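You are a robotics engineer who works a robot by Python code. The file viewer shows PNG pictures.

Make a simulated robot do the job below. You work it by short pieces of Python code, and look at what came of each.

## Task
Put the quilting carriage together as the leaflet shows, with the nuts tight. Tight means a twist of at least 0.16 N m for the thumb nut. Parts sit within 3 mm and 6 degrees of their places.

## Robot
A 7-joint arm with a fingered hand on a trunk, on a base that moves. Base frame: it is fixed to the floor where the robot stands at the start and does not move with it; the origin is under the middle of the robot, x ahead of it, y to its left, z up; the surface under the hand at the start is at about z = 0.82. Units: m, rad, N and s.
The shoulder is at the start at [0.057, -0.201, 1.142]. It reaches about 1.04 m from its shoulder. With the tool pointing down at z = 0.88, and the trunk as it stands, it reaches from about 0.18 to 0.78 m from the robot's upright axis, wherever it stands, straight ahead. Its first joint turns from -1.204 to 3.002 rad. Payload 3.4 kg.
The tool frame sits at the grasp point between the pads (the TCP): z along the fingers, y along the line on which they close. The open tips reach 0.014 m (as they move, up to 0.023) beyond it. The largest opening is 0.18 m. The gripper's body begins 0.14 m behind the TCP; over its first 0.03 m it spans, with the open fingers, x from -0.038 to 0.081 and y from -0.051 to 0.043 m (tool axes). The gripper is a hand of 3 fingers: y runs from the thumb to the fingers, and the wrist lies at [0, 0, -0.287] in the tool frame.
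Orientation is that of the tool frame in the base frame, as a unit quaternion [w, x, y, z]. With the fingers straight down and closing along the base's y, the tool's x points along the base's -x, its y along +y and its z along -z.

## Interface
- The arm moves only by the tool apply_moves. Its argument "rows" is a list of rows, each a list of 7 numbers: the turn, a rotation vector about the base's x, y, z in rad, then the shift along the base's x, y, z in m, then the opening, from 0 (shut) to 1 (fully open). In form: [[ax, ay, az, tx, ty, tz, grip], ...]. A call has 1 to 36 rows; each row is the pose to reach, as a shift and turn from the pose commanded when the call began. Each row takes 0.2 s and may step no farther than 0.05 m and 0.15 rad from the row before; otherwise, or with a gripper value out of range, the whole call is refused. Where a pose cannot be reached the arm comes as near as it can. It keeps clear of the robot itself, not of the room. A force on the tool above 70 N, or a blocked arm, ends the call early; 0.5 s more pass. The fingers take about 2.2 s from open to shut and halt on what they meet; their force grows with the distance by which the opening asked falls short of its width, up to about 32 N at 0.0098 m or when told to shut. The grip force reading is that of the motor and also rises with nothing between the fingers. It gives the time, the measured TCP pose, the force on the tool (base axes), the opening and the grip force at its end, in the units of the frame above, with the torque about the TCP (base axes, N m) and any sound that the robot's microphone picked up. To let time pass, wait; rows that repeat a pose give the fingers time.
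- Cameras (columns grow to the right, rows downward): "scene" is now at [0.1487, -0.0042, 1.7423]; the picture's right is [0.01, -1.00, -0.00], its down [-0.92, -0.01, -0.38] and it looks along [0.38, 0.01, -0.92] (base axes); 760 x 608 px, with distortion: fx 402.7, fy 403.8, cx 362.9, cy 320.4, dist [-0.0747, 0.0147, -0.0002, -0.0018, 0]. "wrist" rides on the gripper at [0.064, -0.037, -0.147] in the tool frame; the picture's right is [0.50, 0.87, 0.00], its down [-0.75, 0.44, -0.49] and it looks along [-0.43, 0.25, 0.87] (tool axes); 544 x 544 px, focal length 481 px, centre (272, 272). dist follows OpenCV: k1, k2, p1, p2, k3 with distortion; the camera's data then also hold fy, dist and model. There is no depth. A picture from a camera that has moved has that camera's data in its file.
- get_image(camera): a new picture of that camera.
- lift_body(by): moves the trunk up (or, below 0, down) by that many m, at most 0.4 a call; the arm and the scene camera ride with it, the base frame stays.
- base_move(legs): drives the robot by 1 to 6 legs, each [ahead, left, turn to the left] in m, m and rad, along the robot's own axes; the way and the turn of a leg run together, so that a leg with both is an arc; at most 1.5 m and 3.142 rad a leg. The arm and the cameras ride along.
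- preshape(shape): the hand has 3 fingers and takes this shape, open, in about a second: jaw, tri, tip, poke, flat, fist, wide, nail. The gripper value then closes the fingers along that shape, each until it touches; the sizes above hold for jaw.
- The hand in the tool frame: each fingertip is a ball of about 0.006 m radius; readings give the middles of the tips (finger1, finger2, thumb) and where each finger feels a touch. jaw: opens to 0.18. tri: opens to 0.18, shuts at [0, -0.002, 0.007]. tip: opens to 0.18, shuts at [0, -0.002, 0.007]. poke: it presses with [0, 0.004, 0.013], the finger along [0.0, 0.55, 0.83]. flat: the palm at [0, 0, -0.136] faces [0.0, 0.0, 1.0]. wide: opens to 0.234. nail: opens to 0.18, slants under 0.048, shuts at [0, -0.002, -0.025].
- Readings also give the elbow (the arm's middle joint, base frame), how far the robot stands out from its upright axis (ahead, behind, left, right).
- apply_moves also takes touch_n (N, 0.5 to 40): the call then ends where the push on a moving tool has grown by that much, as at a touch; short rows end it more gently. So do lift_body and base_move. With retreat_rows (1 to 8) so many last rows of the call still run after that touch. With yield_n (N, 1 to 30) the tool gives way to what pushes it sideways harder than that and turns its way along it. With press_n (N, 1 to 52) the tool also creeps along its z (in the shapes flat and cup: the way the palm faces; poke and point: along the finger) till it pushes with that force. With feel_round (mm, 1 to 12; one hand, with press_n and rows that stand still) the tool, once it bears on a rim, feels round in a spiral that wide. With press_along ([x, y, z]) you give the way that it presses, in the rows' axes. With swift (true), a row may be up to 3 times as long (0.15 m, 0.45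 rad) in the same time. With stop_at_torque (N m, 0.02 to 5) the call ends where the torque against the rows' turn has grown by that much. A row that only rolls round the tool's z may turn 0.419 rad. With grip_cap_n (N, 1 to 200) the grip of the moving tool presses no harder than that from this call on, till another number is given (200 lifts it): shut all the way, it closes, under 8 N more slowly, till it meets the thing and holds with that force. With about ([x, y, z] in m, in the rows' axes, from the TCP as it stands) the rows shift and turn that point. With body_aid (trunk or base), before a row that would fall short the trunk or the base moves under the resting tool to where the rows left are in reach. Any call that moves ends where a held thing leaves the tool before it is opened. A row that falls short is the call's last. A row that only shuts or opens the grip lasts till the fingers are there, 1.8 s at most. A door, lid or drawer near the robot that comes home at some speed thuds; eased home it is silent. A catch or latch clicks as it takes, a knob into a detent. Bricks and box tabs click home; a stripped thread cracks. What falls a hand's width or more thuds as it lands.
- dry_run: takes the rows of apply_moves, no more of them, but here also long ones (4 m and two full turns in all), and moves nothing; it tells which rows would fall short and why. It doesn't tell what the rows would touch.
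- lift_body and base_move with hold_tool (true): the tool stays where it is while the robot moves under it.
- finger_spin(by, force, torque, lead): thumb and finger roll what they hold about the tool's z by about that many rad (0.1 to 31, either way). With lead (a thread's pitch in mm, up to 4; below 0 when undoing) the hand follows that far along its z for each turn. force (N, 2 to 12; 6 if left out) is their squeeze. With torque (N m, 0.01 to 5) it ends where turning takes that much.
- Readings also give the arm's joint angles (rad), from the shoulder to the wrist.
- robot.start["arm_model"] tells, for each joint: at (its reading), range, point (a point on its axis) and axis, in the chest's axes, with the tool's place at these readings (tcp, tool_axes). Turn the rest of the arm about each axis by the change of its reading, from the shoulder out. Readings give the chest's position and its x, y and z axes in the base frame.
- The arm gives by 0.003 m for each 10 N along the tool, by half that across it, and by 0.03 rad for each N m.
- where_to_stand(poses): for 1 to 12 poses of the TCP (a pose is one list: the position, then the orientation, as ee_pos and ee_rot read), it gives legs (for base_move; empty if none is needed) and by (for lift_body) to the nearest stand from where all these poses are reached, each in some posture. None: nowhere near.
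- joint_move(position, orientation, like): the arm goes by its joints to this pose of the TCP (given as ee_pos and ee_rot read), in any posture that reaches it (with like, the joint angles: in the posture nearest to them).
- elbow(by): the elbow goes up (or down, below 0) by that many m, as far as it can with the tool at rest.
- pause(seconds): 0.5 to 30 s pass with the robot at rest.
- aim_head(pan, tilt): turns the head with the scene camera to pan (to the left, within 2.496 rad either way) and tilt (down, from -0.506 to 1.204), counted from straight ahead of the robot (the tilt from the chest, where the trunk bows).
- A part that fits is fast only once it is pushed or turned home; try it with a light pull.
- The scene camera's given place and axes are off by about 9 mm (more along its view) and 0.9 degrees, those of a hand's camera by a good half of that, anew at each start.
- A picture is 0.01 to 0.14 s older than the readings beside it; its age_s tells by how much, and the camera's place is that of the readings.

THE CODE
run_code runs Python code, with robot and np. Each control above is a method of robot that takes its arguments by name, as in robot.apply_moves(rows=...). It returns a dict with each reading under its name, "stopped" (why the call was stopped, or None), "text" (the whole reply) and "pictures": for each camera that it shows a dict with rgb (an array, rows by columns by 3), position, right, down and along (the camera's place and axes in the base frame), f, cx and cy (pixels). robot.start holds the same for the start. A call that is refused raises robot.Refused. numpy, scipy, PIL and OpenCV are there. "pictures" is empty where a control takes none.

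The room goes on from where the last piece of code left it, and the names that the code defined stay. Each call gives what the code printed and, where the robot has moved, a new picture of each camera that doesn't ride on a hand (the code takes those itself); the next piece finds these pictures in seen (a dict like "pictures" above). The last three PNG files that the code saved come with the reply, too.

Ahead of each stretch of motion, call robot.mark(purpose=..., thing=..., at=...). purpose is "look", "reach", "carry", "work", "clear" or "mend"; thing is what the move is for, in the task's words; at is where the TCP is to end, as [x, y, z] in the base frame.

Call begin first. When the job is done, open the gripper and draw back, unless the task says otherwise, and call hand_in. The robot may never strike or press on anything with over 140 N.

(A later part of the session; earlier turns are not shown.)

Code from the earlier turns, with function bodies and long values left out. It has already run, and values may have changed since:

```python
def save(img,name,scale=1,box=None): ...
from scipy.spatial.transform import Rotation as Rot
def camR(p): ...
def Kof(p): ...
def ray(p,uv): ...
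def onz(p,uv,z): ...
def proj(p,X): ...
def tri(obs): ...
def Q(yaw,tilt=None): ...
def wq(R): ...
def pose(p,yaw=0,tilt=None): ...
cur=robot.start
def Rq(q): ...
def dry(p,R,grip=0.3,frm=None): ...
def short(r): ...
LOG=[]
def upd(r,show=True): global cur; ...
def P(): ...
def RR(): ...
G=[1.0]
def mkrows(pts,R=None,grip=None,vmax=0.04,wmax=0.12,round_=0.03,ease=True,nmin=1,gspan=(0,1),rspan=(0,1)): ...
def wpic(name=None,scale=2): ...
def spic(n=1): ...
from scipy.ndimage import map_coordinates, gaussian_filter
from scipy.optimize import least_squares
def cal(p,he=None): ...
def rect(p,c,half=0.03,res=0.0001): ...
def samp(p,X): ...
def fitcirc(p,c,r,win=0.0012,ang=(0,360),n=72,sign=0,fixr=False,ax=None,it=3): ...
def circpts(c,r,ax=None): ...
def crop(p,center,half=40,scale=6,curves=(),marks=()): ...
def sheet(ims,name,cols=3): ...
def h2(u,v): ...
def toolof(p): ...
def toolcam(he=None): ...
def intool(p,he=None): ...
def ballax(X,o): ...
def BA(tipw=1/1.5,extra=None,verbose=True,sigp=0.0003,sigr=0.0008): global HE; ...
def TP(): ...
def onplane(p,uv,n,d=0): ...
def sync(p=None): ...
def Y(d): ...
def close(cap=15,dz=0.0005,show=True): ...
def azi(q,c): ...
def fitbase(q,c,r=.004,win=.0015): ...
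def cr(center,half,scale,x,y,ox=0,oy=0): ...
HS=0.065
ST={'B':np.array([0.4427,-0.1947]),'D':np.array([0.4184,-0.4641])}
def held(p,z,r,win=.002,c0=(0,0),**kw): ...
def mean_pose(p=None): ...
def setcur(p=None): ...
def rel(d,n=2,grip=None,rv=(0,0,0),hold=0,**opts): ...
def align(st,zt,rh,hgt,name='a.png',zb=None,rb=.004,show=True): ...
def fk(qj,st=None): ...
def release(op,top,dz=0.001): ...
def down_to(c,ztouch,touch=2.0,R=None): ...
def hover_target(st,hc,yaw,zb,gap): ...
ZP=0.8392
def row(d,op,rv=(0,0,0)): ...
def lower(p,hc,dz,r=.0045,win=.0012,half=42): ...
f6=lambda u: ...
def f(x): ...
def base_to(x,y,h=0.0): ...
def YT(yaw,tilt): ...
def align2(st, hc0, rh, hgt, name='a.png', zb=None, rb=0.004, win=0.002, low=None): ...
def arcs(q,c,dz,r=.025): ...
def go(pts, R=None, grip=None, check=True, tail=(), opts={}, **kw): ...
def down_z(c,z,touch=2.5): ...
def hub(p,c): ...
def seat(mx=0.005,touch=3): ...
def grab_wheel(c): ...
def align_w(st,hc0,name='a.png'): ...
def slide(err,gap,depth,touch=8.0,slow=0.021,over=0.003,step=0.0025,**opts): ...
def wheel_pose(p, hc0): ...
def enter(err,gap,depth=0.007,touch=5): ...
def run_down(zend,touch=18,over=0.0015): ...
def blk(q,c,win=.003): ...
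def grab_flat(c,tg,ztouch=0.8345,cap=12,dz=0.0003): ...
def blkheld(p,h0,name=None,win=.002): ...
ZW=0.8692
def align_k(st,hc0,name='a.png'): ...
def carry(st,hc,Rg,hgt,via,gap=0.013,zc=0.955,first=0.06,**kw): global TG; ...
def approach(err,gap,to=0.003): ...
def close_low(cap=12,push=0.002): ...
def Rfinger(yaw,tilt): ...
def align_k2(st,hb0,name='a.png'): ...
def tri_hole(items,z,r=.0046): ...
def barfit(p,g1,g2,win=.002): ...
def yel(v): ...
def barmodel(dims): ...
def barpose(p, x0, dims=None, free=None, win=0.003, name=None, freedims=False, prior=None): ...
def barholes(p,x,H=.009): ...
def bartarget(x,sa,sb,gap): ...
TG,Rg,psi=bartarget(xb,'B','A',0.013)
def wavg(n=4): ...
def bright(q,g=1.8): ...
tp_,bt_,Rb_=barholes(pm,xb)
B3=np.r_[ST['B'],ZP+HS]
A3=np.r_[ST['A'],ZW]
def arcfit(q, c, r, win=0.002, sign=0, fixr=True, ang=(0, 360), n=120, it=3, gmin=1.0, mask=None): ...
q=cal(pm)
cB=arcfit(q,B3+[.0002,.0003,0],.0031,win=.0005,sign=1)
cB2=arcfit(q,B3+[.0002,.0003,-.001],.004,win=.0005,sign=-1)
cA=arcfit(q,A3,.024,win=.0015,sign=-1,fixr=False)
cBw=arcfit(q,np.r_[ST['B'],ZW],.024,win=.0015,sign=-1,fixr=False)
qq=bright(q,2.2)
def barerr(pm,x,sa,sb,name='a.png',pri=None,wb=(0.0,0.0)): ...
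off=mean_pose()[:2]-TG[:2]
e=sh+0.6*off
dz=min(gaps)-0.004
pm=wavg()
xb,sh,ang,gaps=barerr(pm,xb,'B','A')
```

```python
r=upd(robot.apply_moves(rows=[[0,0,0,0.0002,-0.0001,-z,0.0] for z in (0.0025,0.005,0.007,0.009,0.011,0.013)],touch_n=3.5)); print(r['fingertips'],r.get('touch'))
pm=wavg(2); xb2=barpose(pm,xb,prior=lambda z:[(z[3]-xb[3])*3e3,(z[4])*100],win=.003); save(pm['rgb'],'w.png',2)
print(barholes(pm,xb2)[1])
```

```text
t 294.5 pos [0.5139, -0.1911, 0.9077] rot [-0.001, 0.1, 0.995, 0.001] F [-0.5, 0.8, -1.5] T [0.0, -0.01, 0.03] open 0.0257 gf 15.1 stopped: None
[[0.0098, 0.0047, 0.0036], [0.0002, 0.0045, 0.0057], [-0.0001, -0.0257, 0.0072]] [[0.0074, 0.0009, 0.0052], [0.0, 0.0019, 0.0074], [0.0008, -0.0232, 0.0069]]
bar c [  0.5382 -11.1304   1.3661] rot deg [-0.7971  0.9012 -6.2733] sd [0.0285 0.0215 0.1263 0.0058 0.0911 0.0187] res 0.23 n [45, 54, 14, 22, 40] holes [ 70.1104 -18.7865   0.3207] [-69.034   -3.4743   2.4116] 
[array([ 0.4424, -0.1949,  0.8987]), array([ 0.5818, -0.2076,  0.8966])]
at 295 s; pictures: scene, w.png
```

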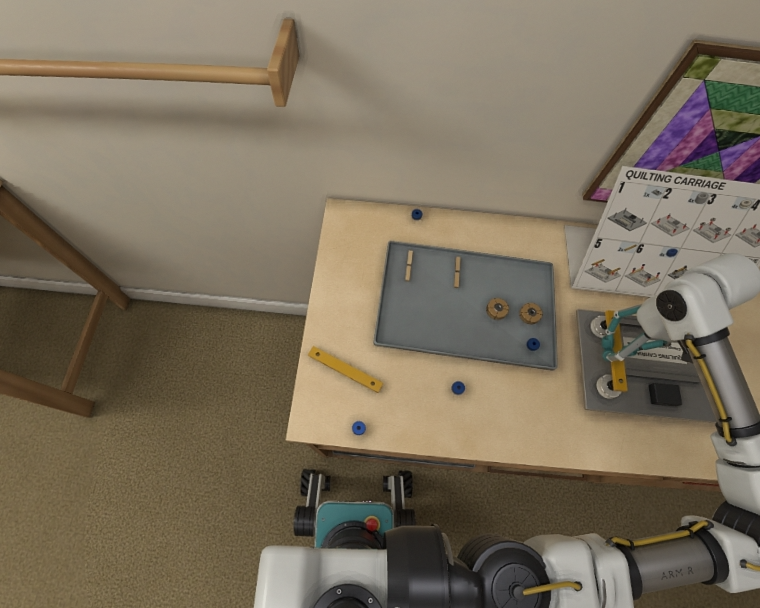

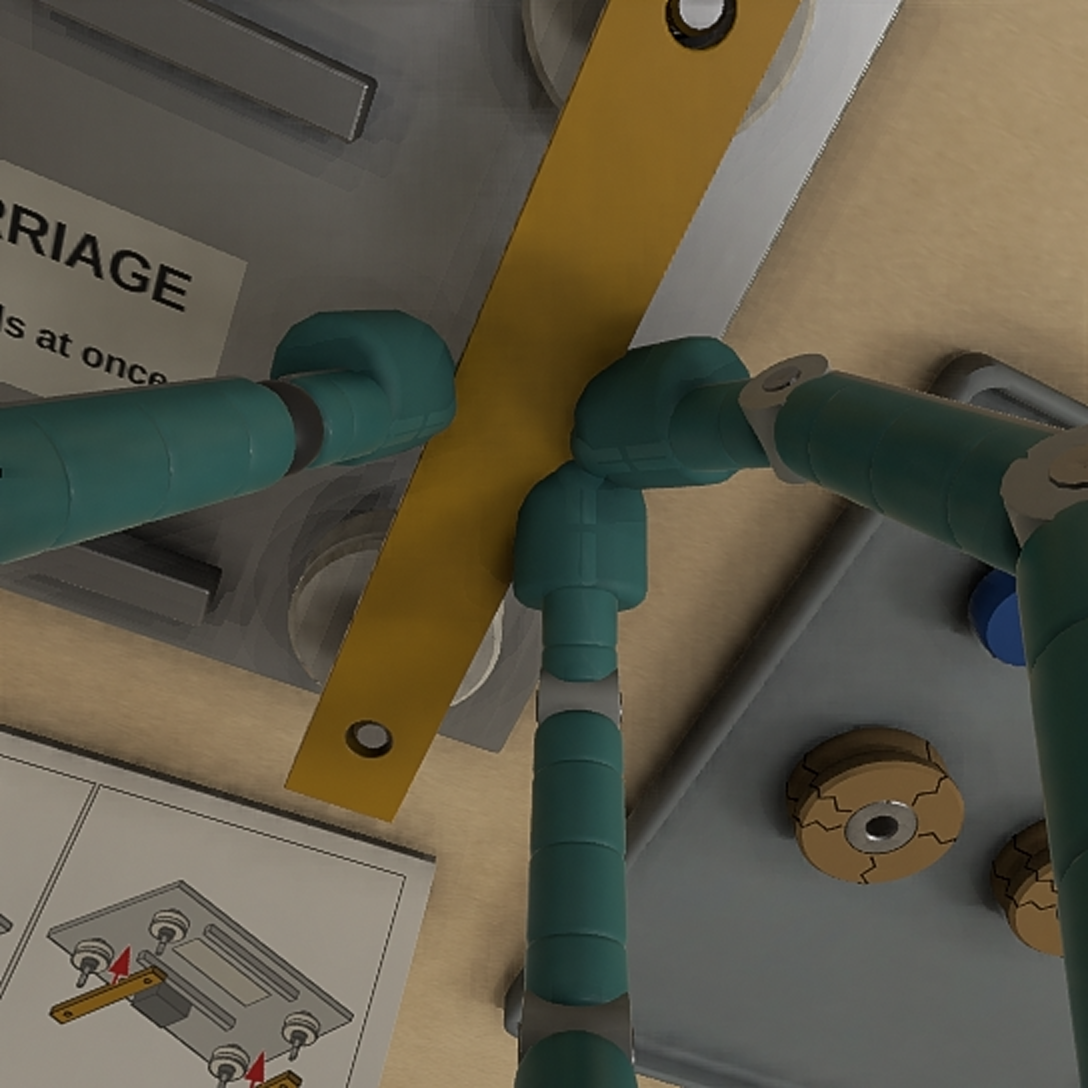

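```python
zs=list(np.arange(0.003,0.0181,0.003))+[0.020,0.0215,0.023]
r=upd(robot.apply_moves(rows=[[0,0,0,0,0,-float(z),0.0] for z in zs],touch_n=4)); print(r['fingertips'],r.get('touch'))
pm=wavg(2); xb2=barpose(pm,xb2,prior=lambda z:[(z[3]-xb[3])*3e3,(z[4])*100],win=.003); save(pm['rgb'],'w.png',2)
print(barholes(pm,xb2)[1])
```

```text
t 296.7 pos [0.5135, -0.189, 0.8901] rot [-0.001, 0.099, 0.995, 0.001] F [0.2, -0.6, -0.5] T [-0.04, -0.01, 0.02] open 0.0257 gf 15.2 stopped: stopped in row 9: the force on the tool changed by as much as was asked; the commanded pose now lies on the row's line, as far along as the tool got
[[0.0094, 0.0043, 0.0032], [0.0002, 0.0045, 0.0057], [-0.0001, -0.0257, 0.0072]] [[0.0082, 0.0005, 0.005], [-0.0007, 0.0019, 0.0067], [0.0003, -0.023, 0.0075]]
bar c [  1.632  -11.3768   0.6846] rot deg [-0.7977  0.4526 -6.4381] sd [0.0504 0.0199 0.1147 0.0057 0.0869 0.0172] res 0.16 n [45, 54, 14, 17, 39] holes [ 71.1884 -19.2293   0.1876] [-67.9244  -3.5242   1.1817] 
[array([ 0.4401, -0.1948,  0.8815]), array([ 0.5795, -0.2071,  0.8803])]
at 297 s; pictures: scene, w.png
```

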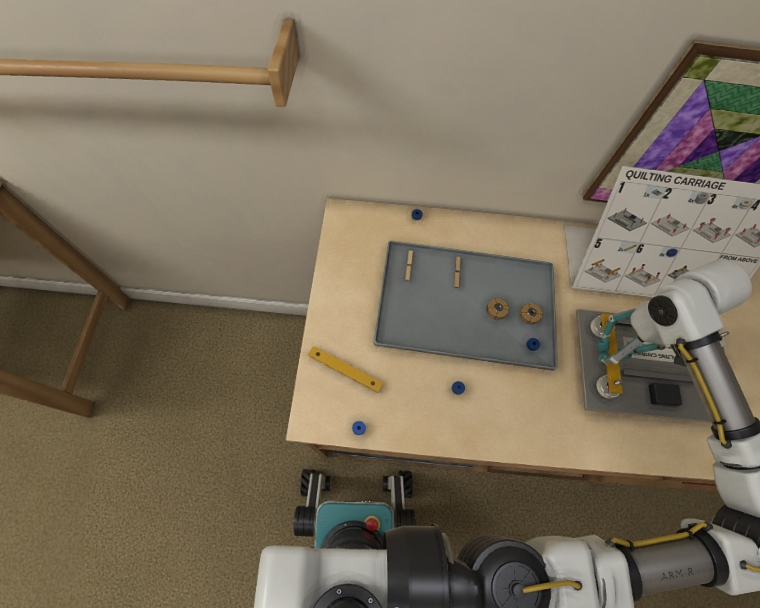

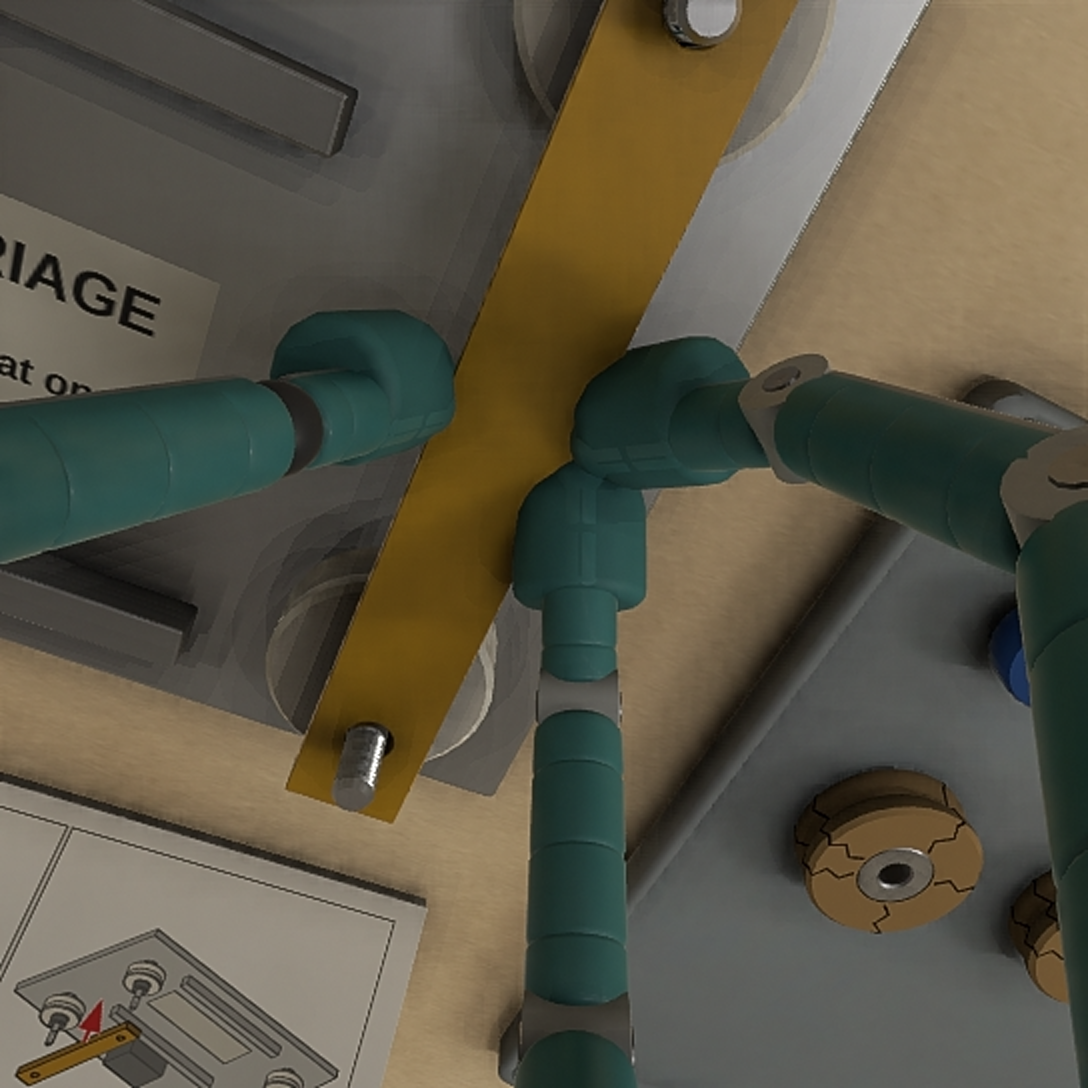

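```python
robot.mark(purpose='clear',thing='yellow bar',at=[0.5135,-0.189,0.93])
r=upd(robot.apply_moves(rows=[[0,0,0,0,0,-0.0012,0.0],[0,0,0,0,0,-0.0012,0.05/0.18],[0,0,0,0,0,-0.0012,0.05/0.18]])); G[0]=0.05/0.18; print(r['fingertips'],r.get('touch'), r['text'][-300:])
pm=wavg(2); xb3=barpose(pm,xb2+[0,0,.001,0,0,0],prior=lambda z:[(z[3])*3e3,(z[4])*100],win=.003); save(pm['rgb'],'w.png',2)
print(barholes(pm,xb3)[:2])
```

```text
t 298.6 pos [0.5146, -0.1907, 0.8877] rot [-0.001, 0.1, 0.995, 0.001] F [0.0, -0.3, 0.2] T [0.01, 0.01, 0.0] open 0.049 gf 0.0 stopped: None
[[0.0279, 0.0143, 0.0072], [-0.0262, 0.0169, 0.0066], [0.0003, -0.0324, 0.0078]] None .84, -1.92]
trunk travel left (down, up): [-0.202, 0.34]
robot x, y, heading: [0.0387, 0.3566, 0.002]
stands out: [0.551, 0.282, 0.267, 0.659]
chest position: [0.0985, 0.35, 1.0952]
chest axes: [[0.9816, 0.0007, -0.191], [0.0005, 1.0, 0.0063], [0.191, -0.0062, 0.9816]]
head pan, tilt: [0.014, 1.175]
bar c [  0.7869 -11.8863  -0.9533] rot deg [ 0.0005  0.8462 -6.4398] sd [0.0504 0.02   0.1182 0.0058 0.0848 0.0189] res 0.26 n [65, 61, 14, 20, 38] holes [ 70.3376 -19.7372  -1.9849] [-68.7638  -4.0354   0.0783] 
([array([ 0.4415, -0.1962,  0.8903]), array([ 0.581 , -0.2084,  0.8882])], [array([ 0.4414, -0.1961,  0.8813]), array([ 0.5809, -0.2084,  0.8792])])
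at 299 s; pictures: scene, w.png
```

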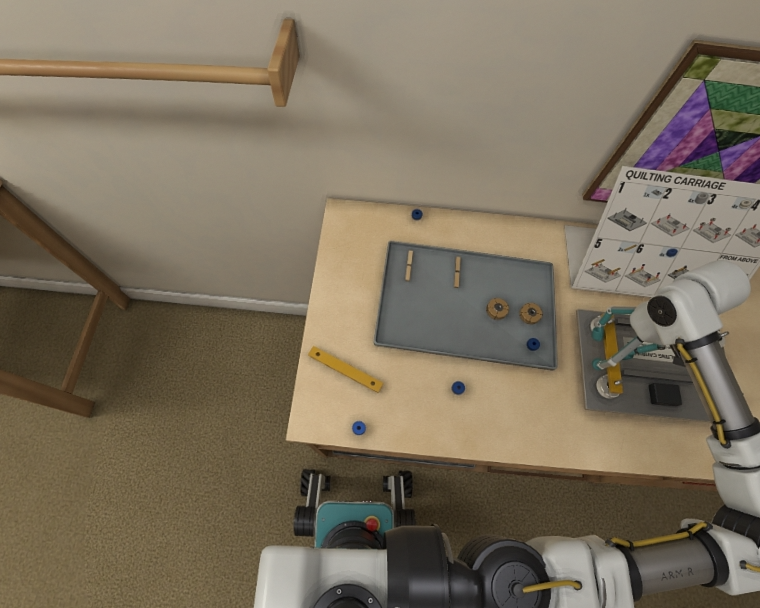

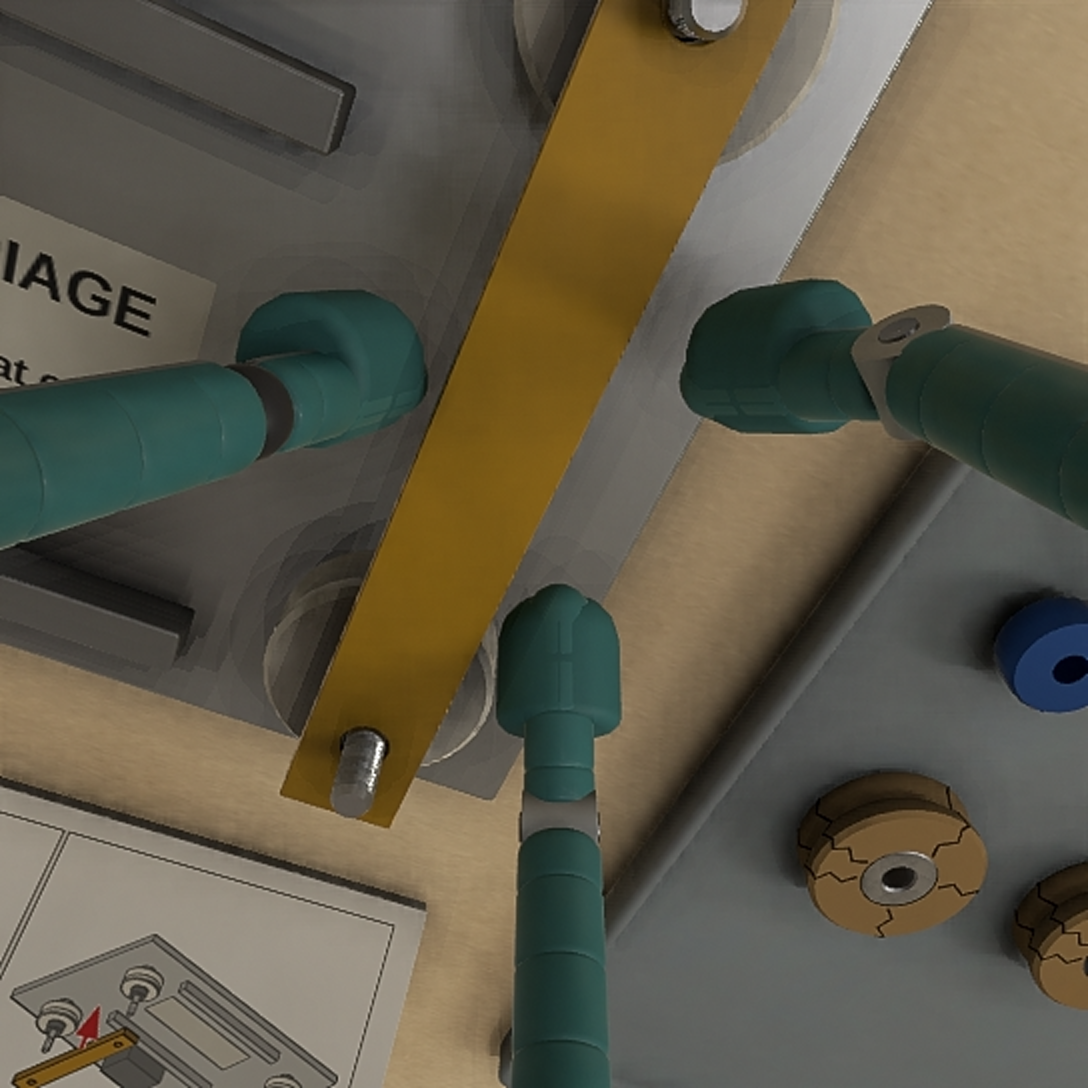

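```python
h1=np.array([0.4476,0.3181,.83]); h2_=np.array([0.5105,0.4437,.83]); cb=(h1+h2_)/2
for psi in (63.4,-116.6):
    Rg=Y(psi); tg=np.r_[(cb-Rg.apply([0,-.005,0]))[:2],0.872]
    setcur(); p0=P()
    rows=mkrows([p0+[0,0,0.05],(0.53,0.0,0.945),np.r_[tg[:2],0.93],tg],Rg,0.056/0.18,round_=0.04,vmax=0.047,rspan=(0.1,0.9))
    print(psi,len(rows),short(robot.dry_run(rows=rows)))
print(cur['joint angles'],cur["joints allow a turn about the tool's z of"])
```

```text
63.4 16 every row is in reach
-116.6 21 every row is in reach
[1.735, 1.546, -1.309, 1.939, 1.651, -1.792, -0.97] [3.84, -1.92]
at 299 s; pictures: scene
```

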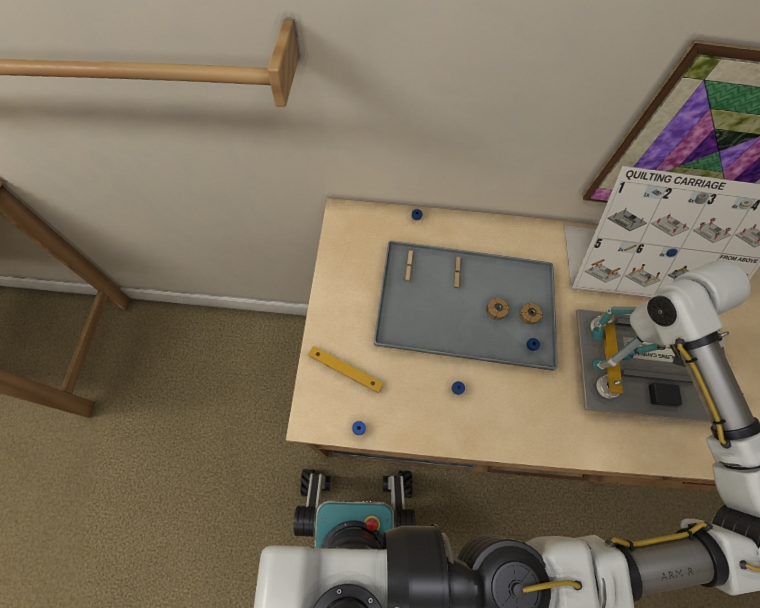

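```python
Rg=Y(63.4); TG=np.r_[(cb-Rg.apply([0,-.005,0]))[:2],0.866]
robot.mark(purpose='reach',thing='yellow bar',at=[float(TG[0]),float(TG[1]),0.835])
p0=P()
r=go([p0+[0,0,0.055],(0.53,0.0,0.945),np.r_[TG[:2],0.92],TG],Rg,0.056/0.18,round_=0.035,vmax=0.047,rspan=(0.1,0.9),tail=(0.005,0.003))
pm=wavg(2); save(pm['rgb'],'w.png',2); t,R=toolof(pm)
a,b=barfit(pm,h1+[0,0,.0005],h2_+[0,0,.0005],win=.004)
print(R.T@(a-t)*1e3,R.T@(b-t)*1e3,r['joint angles'])
```

```text
t 303.2 pos [0.4749, 0.3833, 0.8679] rot [0.002, -0.526, 0.851, 0.003] F [-0.6, 0.6, -0.1] T [0.02, -0.02, 0.04] open 0.0541 gf 0.1 stopped: None
   off target mm [0.3208 0.1612 1.9   ]
holes [0.4462 0.3195 0.8305] [0.5091 0.4444 0.8305] r 4.87 4.84 e 0.04 0.07 dist 139.82 dir -116.71978767380719
[70.617  -3.1999 37.9379] [-69.1974  -3.686   38.5516] [1.819, 0.445, -1.415, 2.288, 1.726, -1.67, -0.824]
at 303 s; pictures: scene, w.png
```

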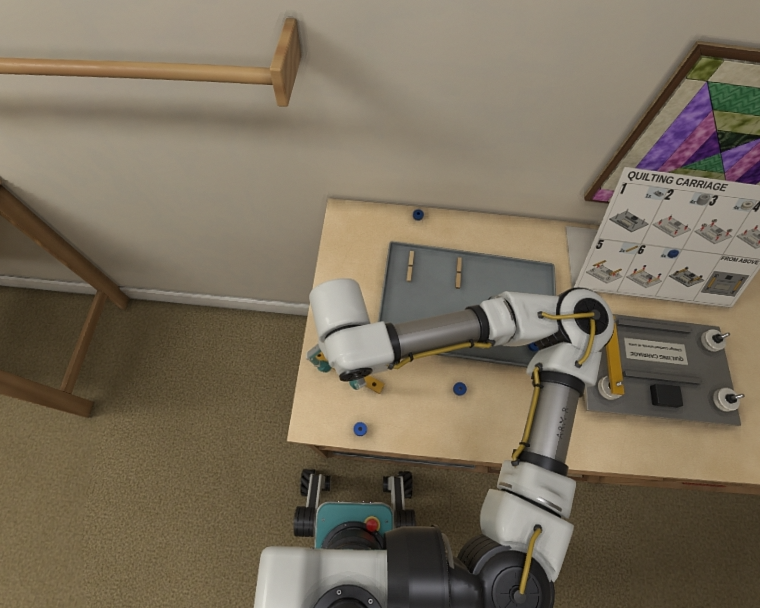

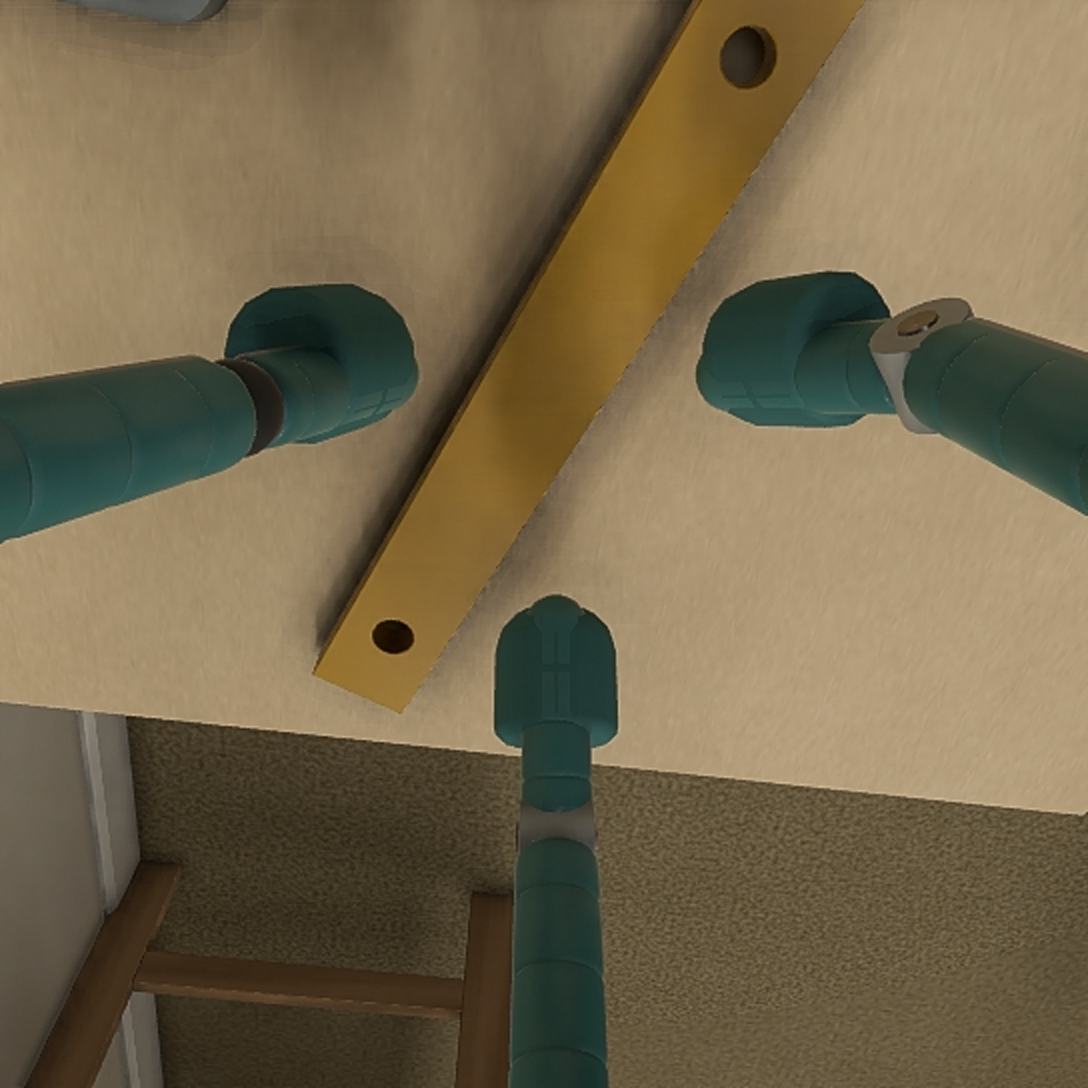

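```python
c=(a+b)/2-R@np.array([-.004,-.004,0])
r=down_to(c,0.8345); print(r.get('touch'))
r=upd(robot.apply_moves(rows=[[0,0,0,0,0,0,0.0]]*2,grip_cap_n=15)); G[0]=0.0; print(r['fingertips'],r.get('touch'))
pm=wavg(2); save(pm['rgb'],'w.png',2); t,R=toolof(pm)
xb=barpose(pm,[-.003,-.006,.004,0,0,0],prior=lambda z:[(z[3])*3e3,(z[4])*300],win=.005,name='b.png')
```

```text
t 305.7 pos [0.4718, 0.3791, 0.8344] rot [0.001, -0.526, 0.851, 0.002] F [-0.2, 0.2, 0.0] T [-0.01, -0.01, 0.01] open 0.0545 gf 0.0 stopped: stopped in row 10: the force on the tool changed by as much as was asked; the commanded pose now lies on the row's line, as far along as the tool got
None
t 306.8 pos [0.4723, 0.3796, 0.8352] rot [0.002, -0.525, 0.851, 0.002] F [0.4, -1.3, 1.8] T [-0.06, -0.06, 0.02] open 0.0287 gf 0.0 stopped: None
[[0.0204, 0.0128, 0.0073], [-0.021, 0.0131, 0.0075], [-0.0001, -0.0218, 0.0079]] [[0.0206, 0.0085, 0.0079], [-0.0213, 0.0077, 0.0081], [0.0001, -0.0191, 0.0113]]
bar c [-4.3059 -3.862   5.5586] rot deg [-0.0011 -0.5333  0.3123] sd [0.0401 0.0297 0.1391 0.0059 0.102  0.025 ] res 0.32 n [51, 60, 14, 40, 40] holes [65.69   -3.4805  6.2101] [-74.3018  -4.2435   4.907 ]
at 307 s; pictures: scene, w.png, b.png
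```

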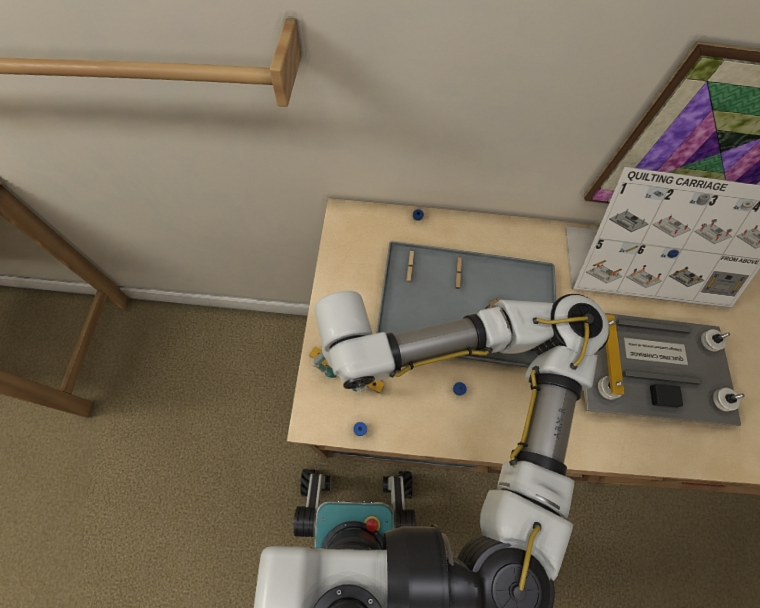

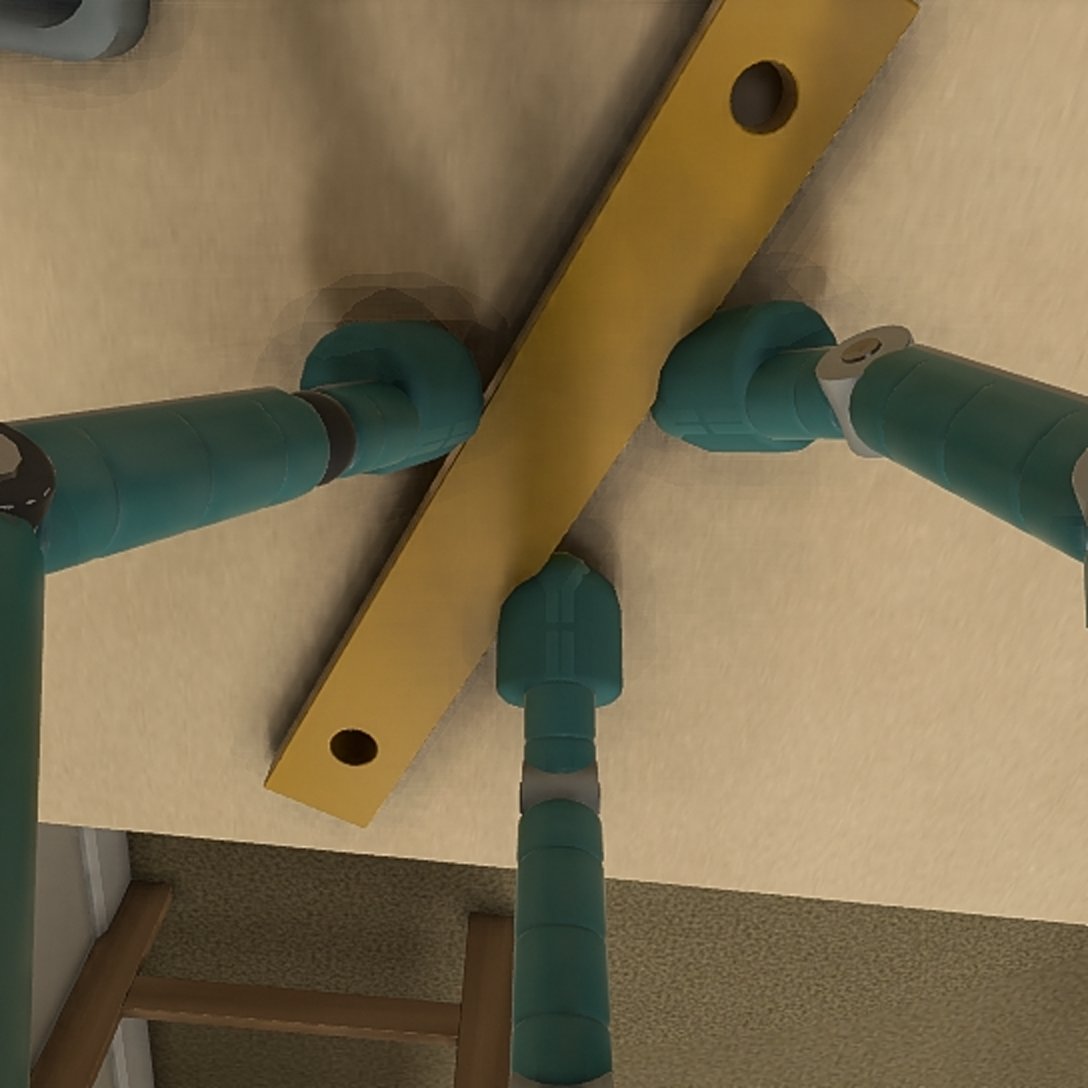

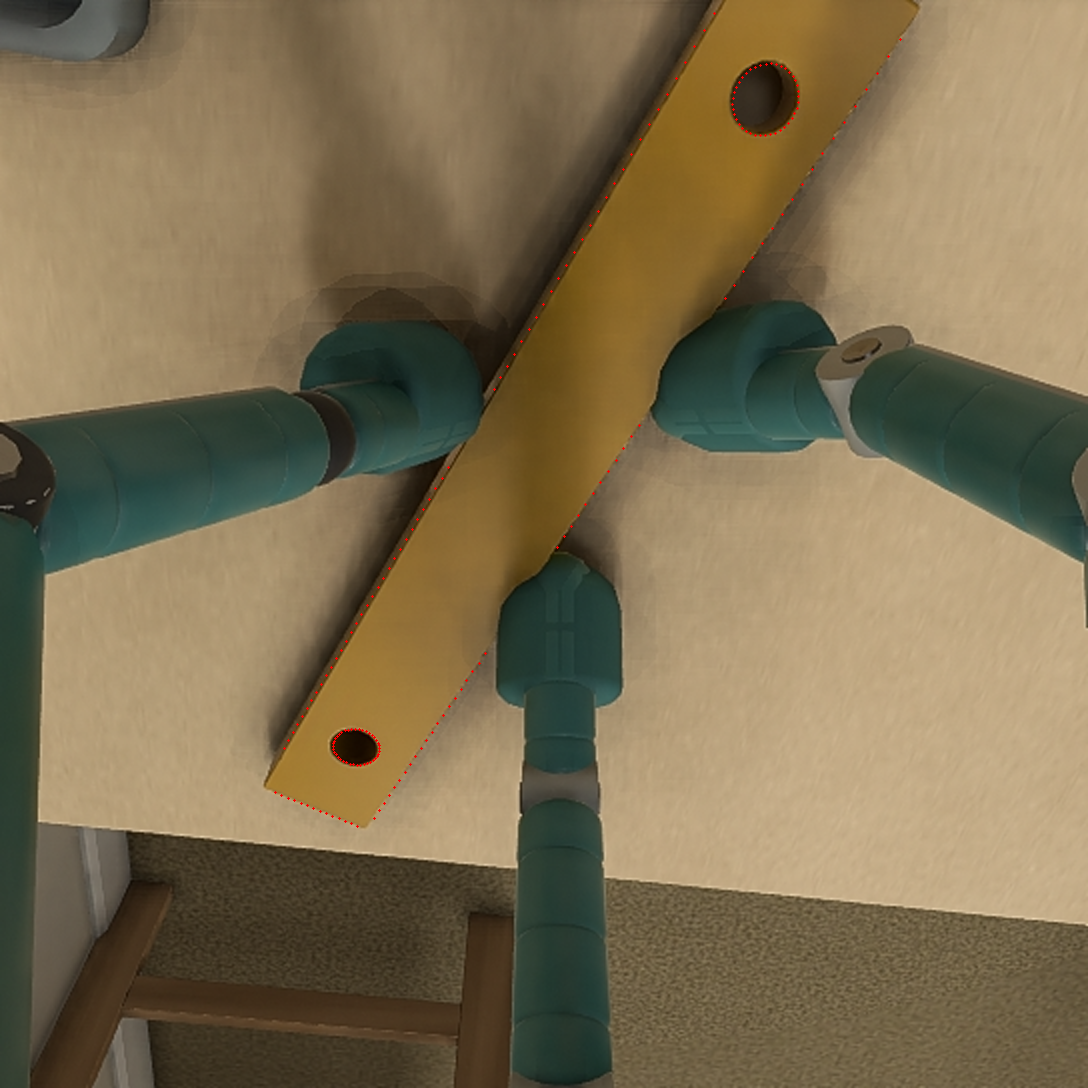

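```python
r=upd(robot.apply_moves(rows=[[0,0,0,0,0,-0.0005,0.0]]*3,grip_cap_n=15)); print(r['fingertips'],r.get('touch'))
if r['grip_force']>10:
    robot.mark(purpose='carry',thing='yellow bar',at=[0.49,-0.46,0.89])
    r=upd(robot.apply_moves(rows=[[0,0,0,0,0,0.004,0],[0,0,0,0,0,0.011,0],[0,0,0,0,0,0.02,0]])); print(r['fingertips'],r.get('touch'))
pm=wavg(2); t,R=toolof(pm)
xb=barpose(pm,[-.003,-.008,.003,0,0,0],prior=lambda z:[(z[3])*3e3,(z[4])*300],win=.007,name='b.png')
```

```text
t 308.0 pos [0.4715, 0.3801, 0.8342] rot [0.001, -0.526, 0.851, 0.002] F [-0.3, 0.1, -0.3] T [-0.02, -0.03, -0.03] open 0.0267 gf 14.8 stopped: None
[[0.0041, 0.0103, 0.0047], [-0.007, 0.0092, 0.0048], [0.0, -0.022, 0.0068]] [[0.0031, 0.0056, 0.0049], [-0.0072, 0.0063, 0.0046], [-0.0005, -0.0186, 0.0068]]
t 309.3 pos [0.4711, 0.3802, 0.8536] rot [0.001, -0.526, 0.851, 0.002] F [0.1, 0.5, -0.8] T [0.04, -0.02, 0.02] open 0.0266 gf 15.1 stopped: None
[[0.0046, 0.0073, 0.0049], [-0.0083, 0.0058, 0.0041], [0.0007, -0.0238, 0.0066]] [[0.0047, 0.003, 0.0056], [-0.0077, 0.0029, 0.0065], [0.0005, -0.0205, 0.0065]]
bar c [-5.2368 -8.9718  3.6745] rot deg [-0.0011  2.1571  1.8361] sd [0.0495 0.0242 0.1077 0.0058 0.0883 0.0232] res 0.24 n [50, 57, 14, 40, 40] holes [64.6777 -6.7295  1.0401] [-75.1513 -11.2141   6.3088]
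at 309 s; pictures: scene, b.png
```

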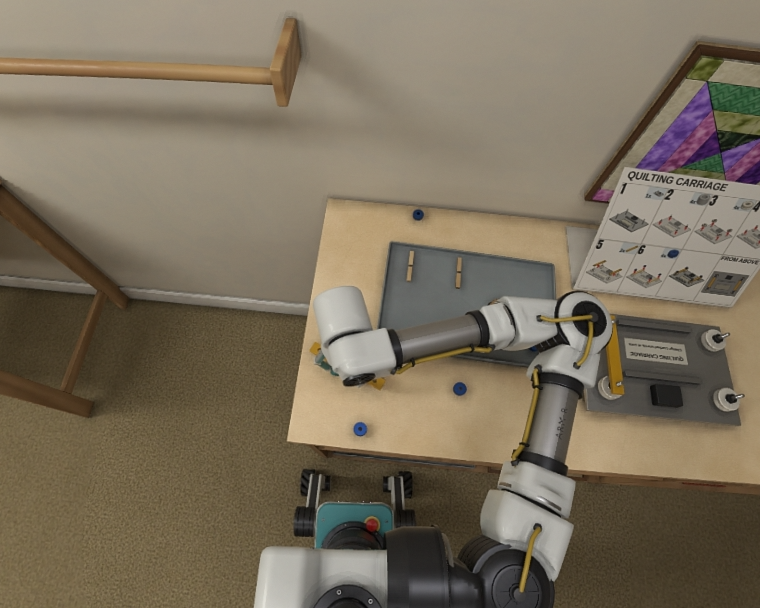

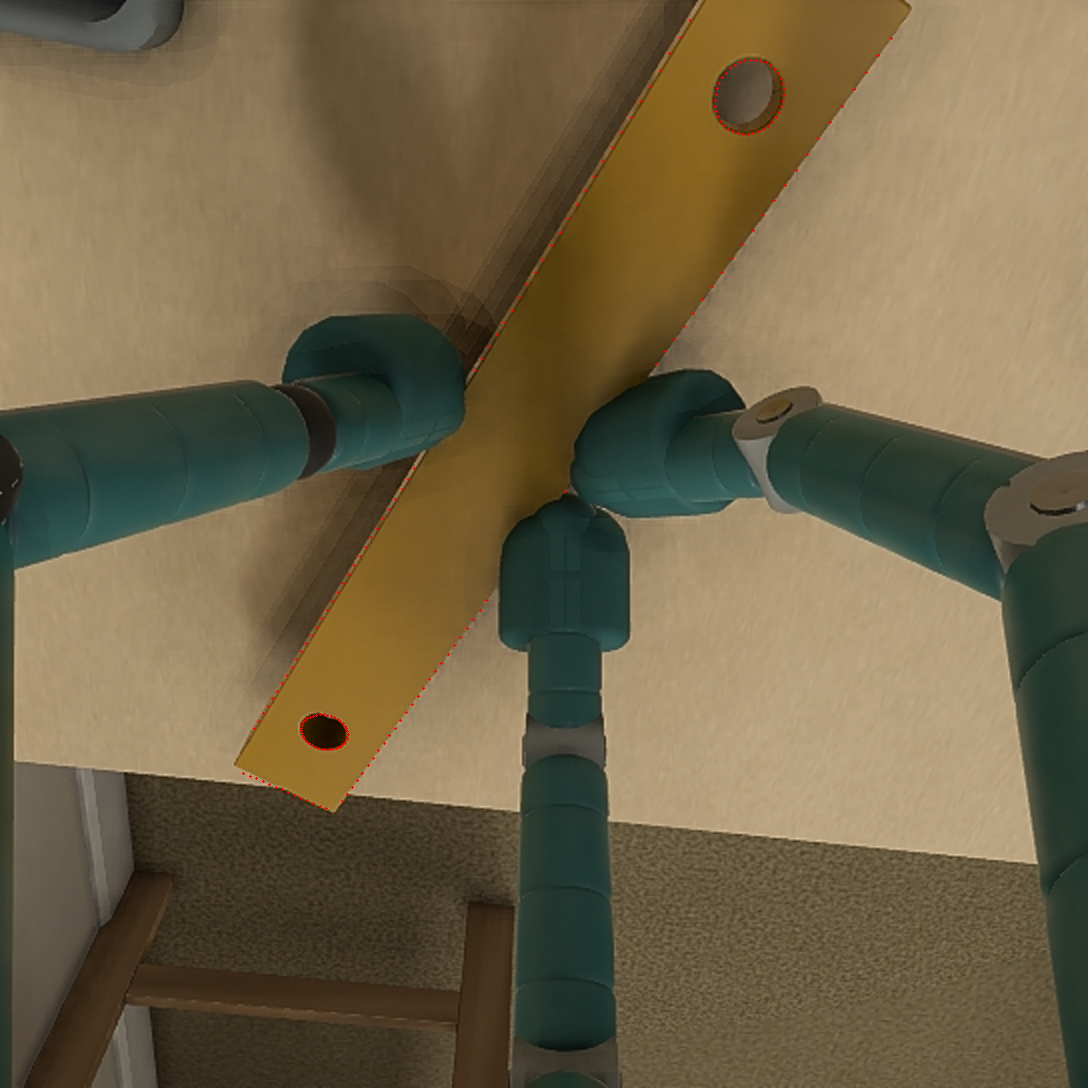

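```python
def pose(p,R): return [float(x) for x in p]+[float(x) for x in wq(R)]
ps=[pose((0.488,-0.46,0.96),Y(-4)),pose((0.488,-0.46,0.888),Y(-4))]+[pose(np.r_[ST[k],0.93],Y(-10)) for k in 'BCD']+[pose((0.44,0.133,0.835),Y(10)),pose((0.545,-0.046,0.84),Y(0)),pose((0.35,0.344,0.835),Y(40))]
r=robot.where_to_stand(poses=ps); print(r['text'])
print(cur['chest position'],cur['trunk travel left (down, up)'])
print(robot.start['text'])
print(robot.start['arm_model'])
```

```text
legs: [[0.0, -0.15, 0.0]]
by: 0.0
[0.0998, 0.3534, 1.0953] [-0.201, 0.341]
t: 0.0
ee_pos: [0.4434, -0.0153, 1.1168]
ee_rot: [0.0, 0.0, 1.0, 0.002]
force: [-0.1, -0.3, -0.2]
wrist_torque: [-0.02, 0.03, -0.01]
opening: 0.18
grip_force: 0.0
shape: jaw
fingertips: [[0.0828, 0.0476, 0.0073], [-0.0829, 0.0485, 0.0066], [0.0002, -0.097, 0.007]]
joint angles: [1.934, 0.436, -1.049, 2.018, 2.075, -2.009, 0.183]
elbow: [0.4039, -0.3393, 1.2435]
trunk travel left (down, up): [-0.25, 0.292]
robot x, y, heading: [-0.0027, 0.0002, 0.004]
stands out: [0.536, 0.255, 0.238, 0.42]
chest position: [0.0405, -0.0029, 1.1433]
chest axes: [[0.9919, 0.0004, -0.1272], [0.0, 1.0, 0.0029], [0.1272, -0.0029, 0.9919]]
head pan, tilt: [0.014, 1.175]
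{'at': [1.93295, 0.43668, -1.04947, 2.01812, 2.07432, -2.00887, 0.18239], 'range': [[-1.15192, 2.96706], [-0.40143, 2.56563], [-2.56563, 2.56563], [0.03491, 2.51327], [-2.86234, 2.86234], [-2.00713, 2.00713], [-3.00197, 3.00197]], 'point': [[0.0157, -0.1227, 0.0006], [0.0157, -0.1976, 0.0008], [0.1134, -0.2464, 0.0384], [0.3466, -0.3348, 0.1451], [0.3486, -0.2346, 0.2076], [0.3608, -0.007, 0.3114], [0.3679, -0.0073, 0.2569]], 'axis': [[-0.0004, -1.0, 0.0029], [0.3577, -0.0029, -0.9338], [0.8461, -0.4222, 0.3254], [-0.507, -0.449, 0.7357], [-0.2175, 0.8926, 0.3948], [0.9752, 0.1815, 0.1269], [0.13, -0.005, -0.9915]], 'slides': [False, False, False, False, False, False, False], 'tcp': [0.3981, -0.0084, 0.0266], 'tool_axes': [[-0.9915, -0.0001, -0.13], [0.0005, 1.0, -0.005], [0.13, -0.005, -0.9915]]}
at 309 s; pictures: scene
```

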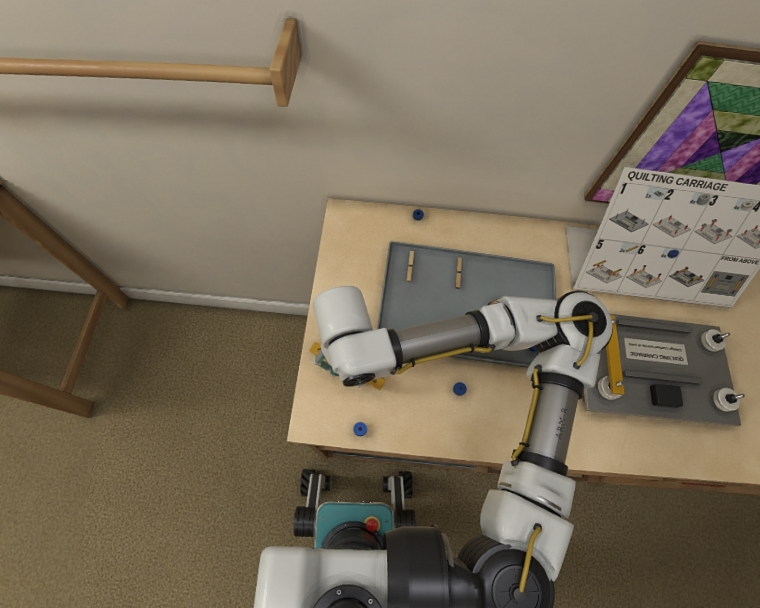

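```python
setcur()
ch=np.array(cur['chest position'])
tests={'bar hi':((0.488,-0.46,0.965),-4),'bar lo':((0.488,-0.46,0.888),-4),'B':((*ST['B'],0.95),-10),'Blo':((*ST['B'],0.9),-10),'C':((*ST['C'],0.95),-10),'D':((*ST['D'],0.95),-10),'nu1':((0.44,0.133,0.835),0),'nu1hi':((0.44,0.133,0.94),0),'nu2':((0.545,-0.046,0.84),0),'nu3':((0.35,0.344,0.835),20),'nu3hi':((0.35,0.344,0.92),20)}
for bx,by in ((-0.08,0.08),(-0.05,0.13),(-0.04,0.16)):
    c2=np.array([bx+0.035,by-0.003,1.165]); print(bx,by)
    # same pose relative to the chest (bow differs by ~0.09 rad)
    Rd=Rot.from_rotvec([0,0.09,0])
    for k,(p_,y_) in tests.items():
        pp=ch+Rd.apply(np.array(p_)-c2); s_=short(dry(pp,Rd*Y(y_),0.0))
        if 'every row' not in s_: print('   ',k,s_[:160])
```

```text
-0.08 0.08
-0.05 0.13
-0.04 0.16
at 309 s; pictures: scene
```

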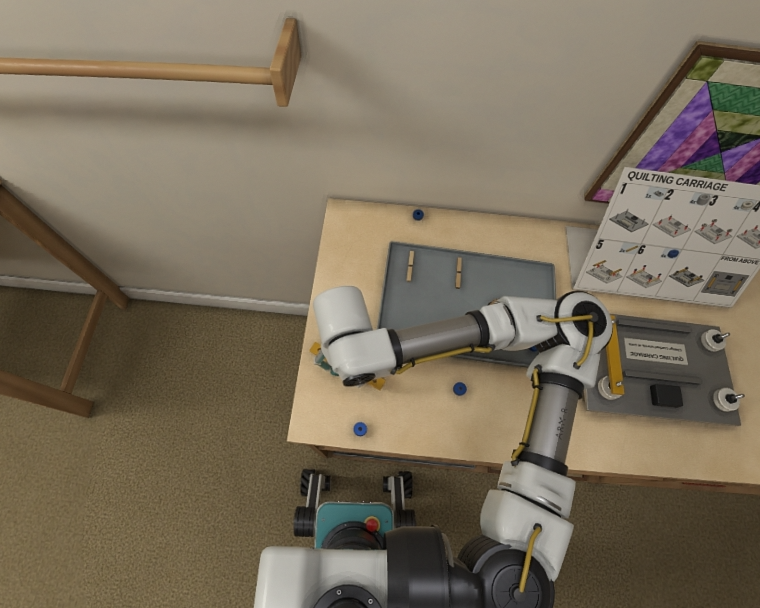

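```python
r=upd(robot.lift_body(by=0.07)); print(r['fingertips'],r.get('touch'),r['chest position'])
if P()[2]>0.91 and r['grip_force']>10:
    r=base_to(-0.05,0.13); print(r['fingertips'],r.get('touch'))
pm=wavg(2)
xb=barpose(pm,xb,prior=lambda z:[(z[3])*3e3,(z[4]-xb[4])*100],win=.004,name='b.png')
```

```text
t 310.8 pos [0.4726, 0.3803, 0.9231] rot [0.003, -0.526, 0.851, 0.002] F [0.5, 0.5, -1.4] T [-0.04, 0.01, -0.02] open 0.0267 gf 14.9 stopped: None
[[0.0046, 0.0073, 0.0049], [-0.0083, 0.0058, 0.0041], [0.0007, -0.0238, 0.0066]] [[0.0044, 0.003, 0.006], [-0.0076, 0.0015, 0.0049], [0.0005, -0.0206, 0.0068]] [0.0719, 0.3557, 1.1651]
t 313.1 pos [0.3814, 0.1505, 0.9232] rot [0.002, -0.525, 0.851, 0.001] F [-0.7, 0.2, -0.6] T [0.0, 0.03, -0.02] open 0.027 gf 15.5 stopped: None
[-0.0518, 0.1308, -0.002] [-0.0179, 0.126, 1.1653]
[[0.0046, 0.0073, 0.0049], [-0.0083, 0.0058, 0.0041], [0.0007, -0.0238, 0.0066]] [[0.0057, 0.0031, 0.0065], [-0.0078, 0.0031, 0.0058], [-0.0001, -0.0214, 0.0072]]
bar c [-5.3033 -8.8886  3.7773] rot deg [-0.0009  2.1487  2.0164] sd [0.0412 0.029  0.11   0.0058 0.0794 0.0229] res 0.32 n [51, 57, 14, 38, 40] holes [64.6042 -6.4262  1.1533] [-75.2107 -11.3511   6.4012]
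at 313 s; pictures: scene, b.png
```

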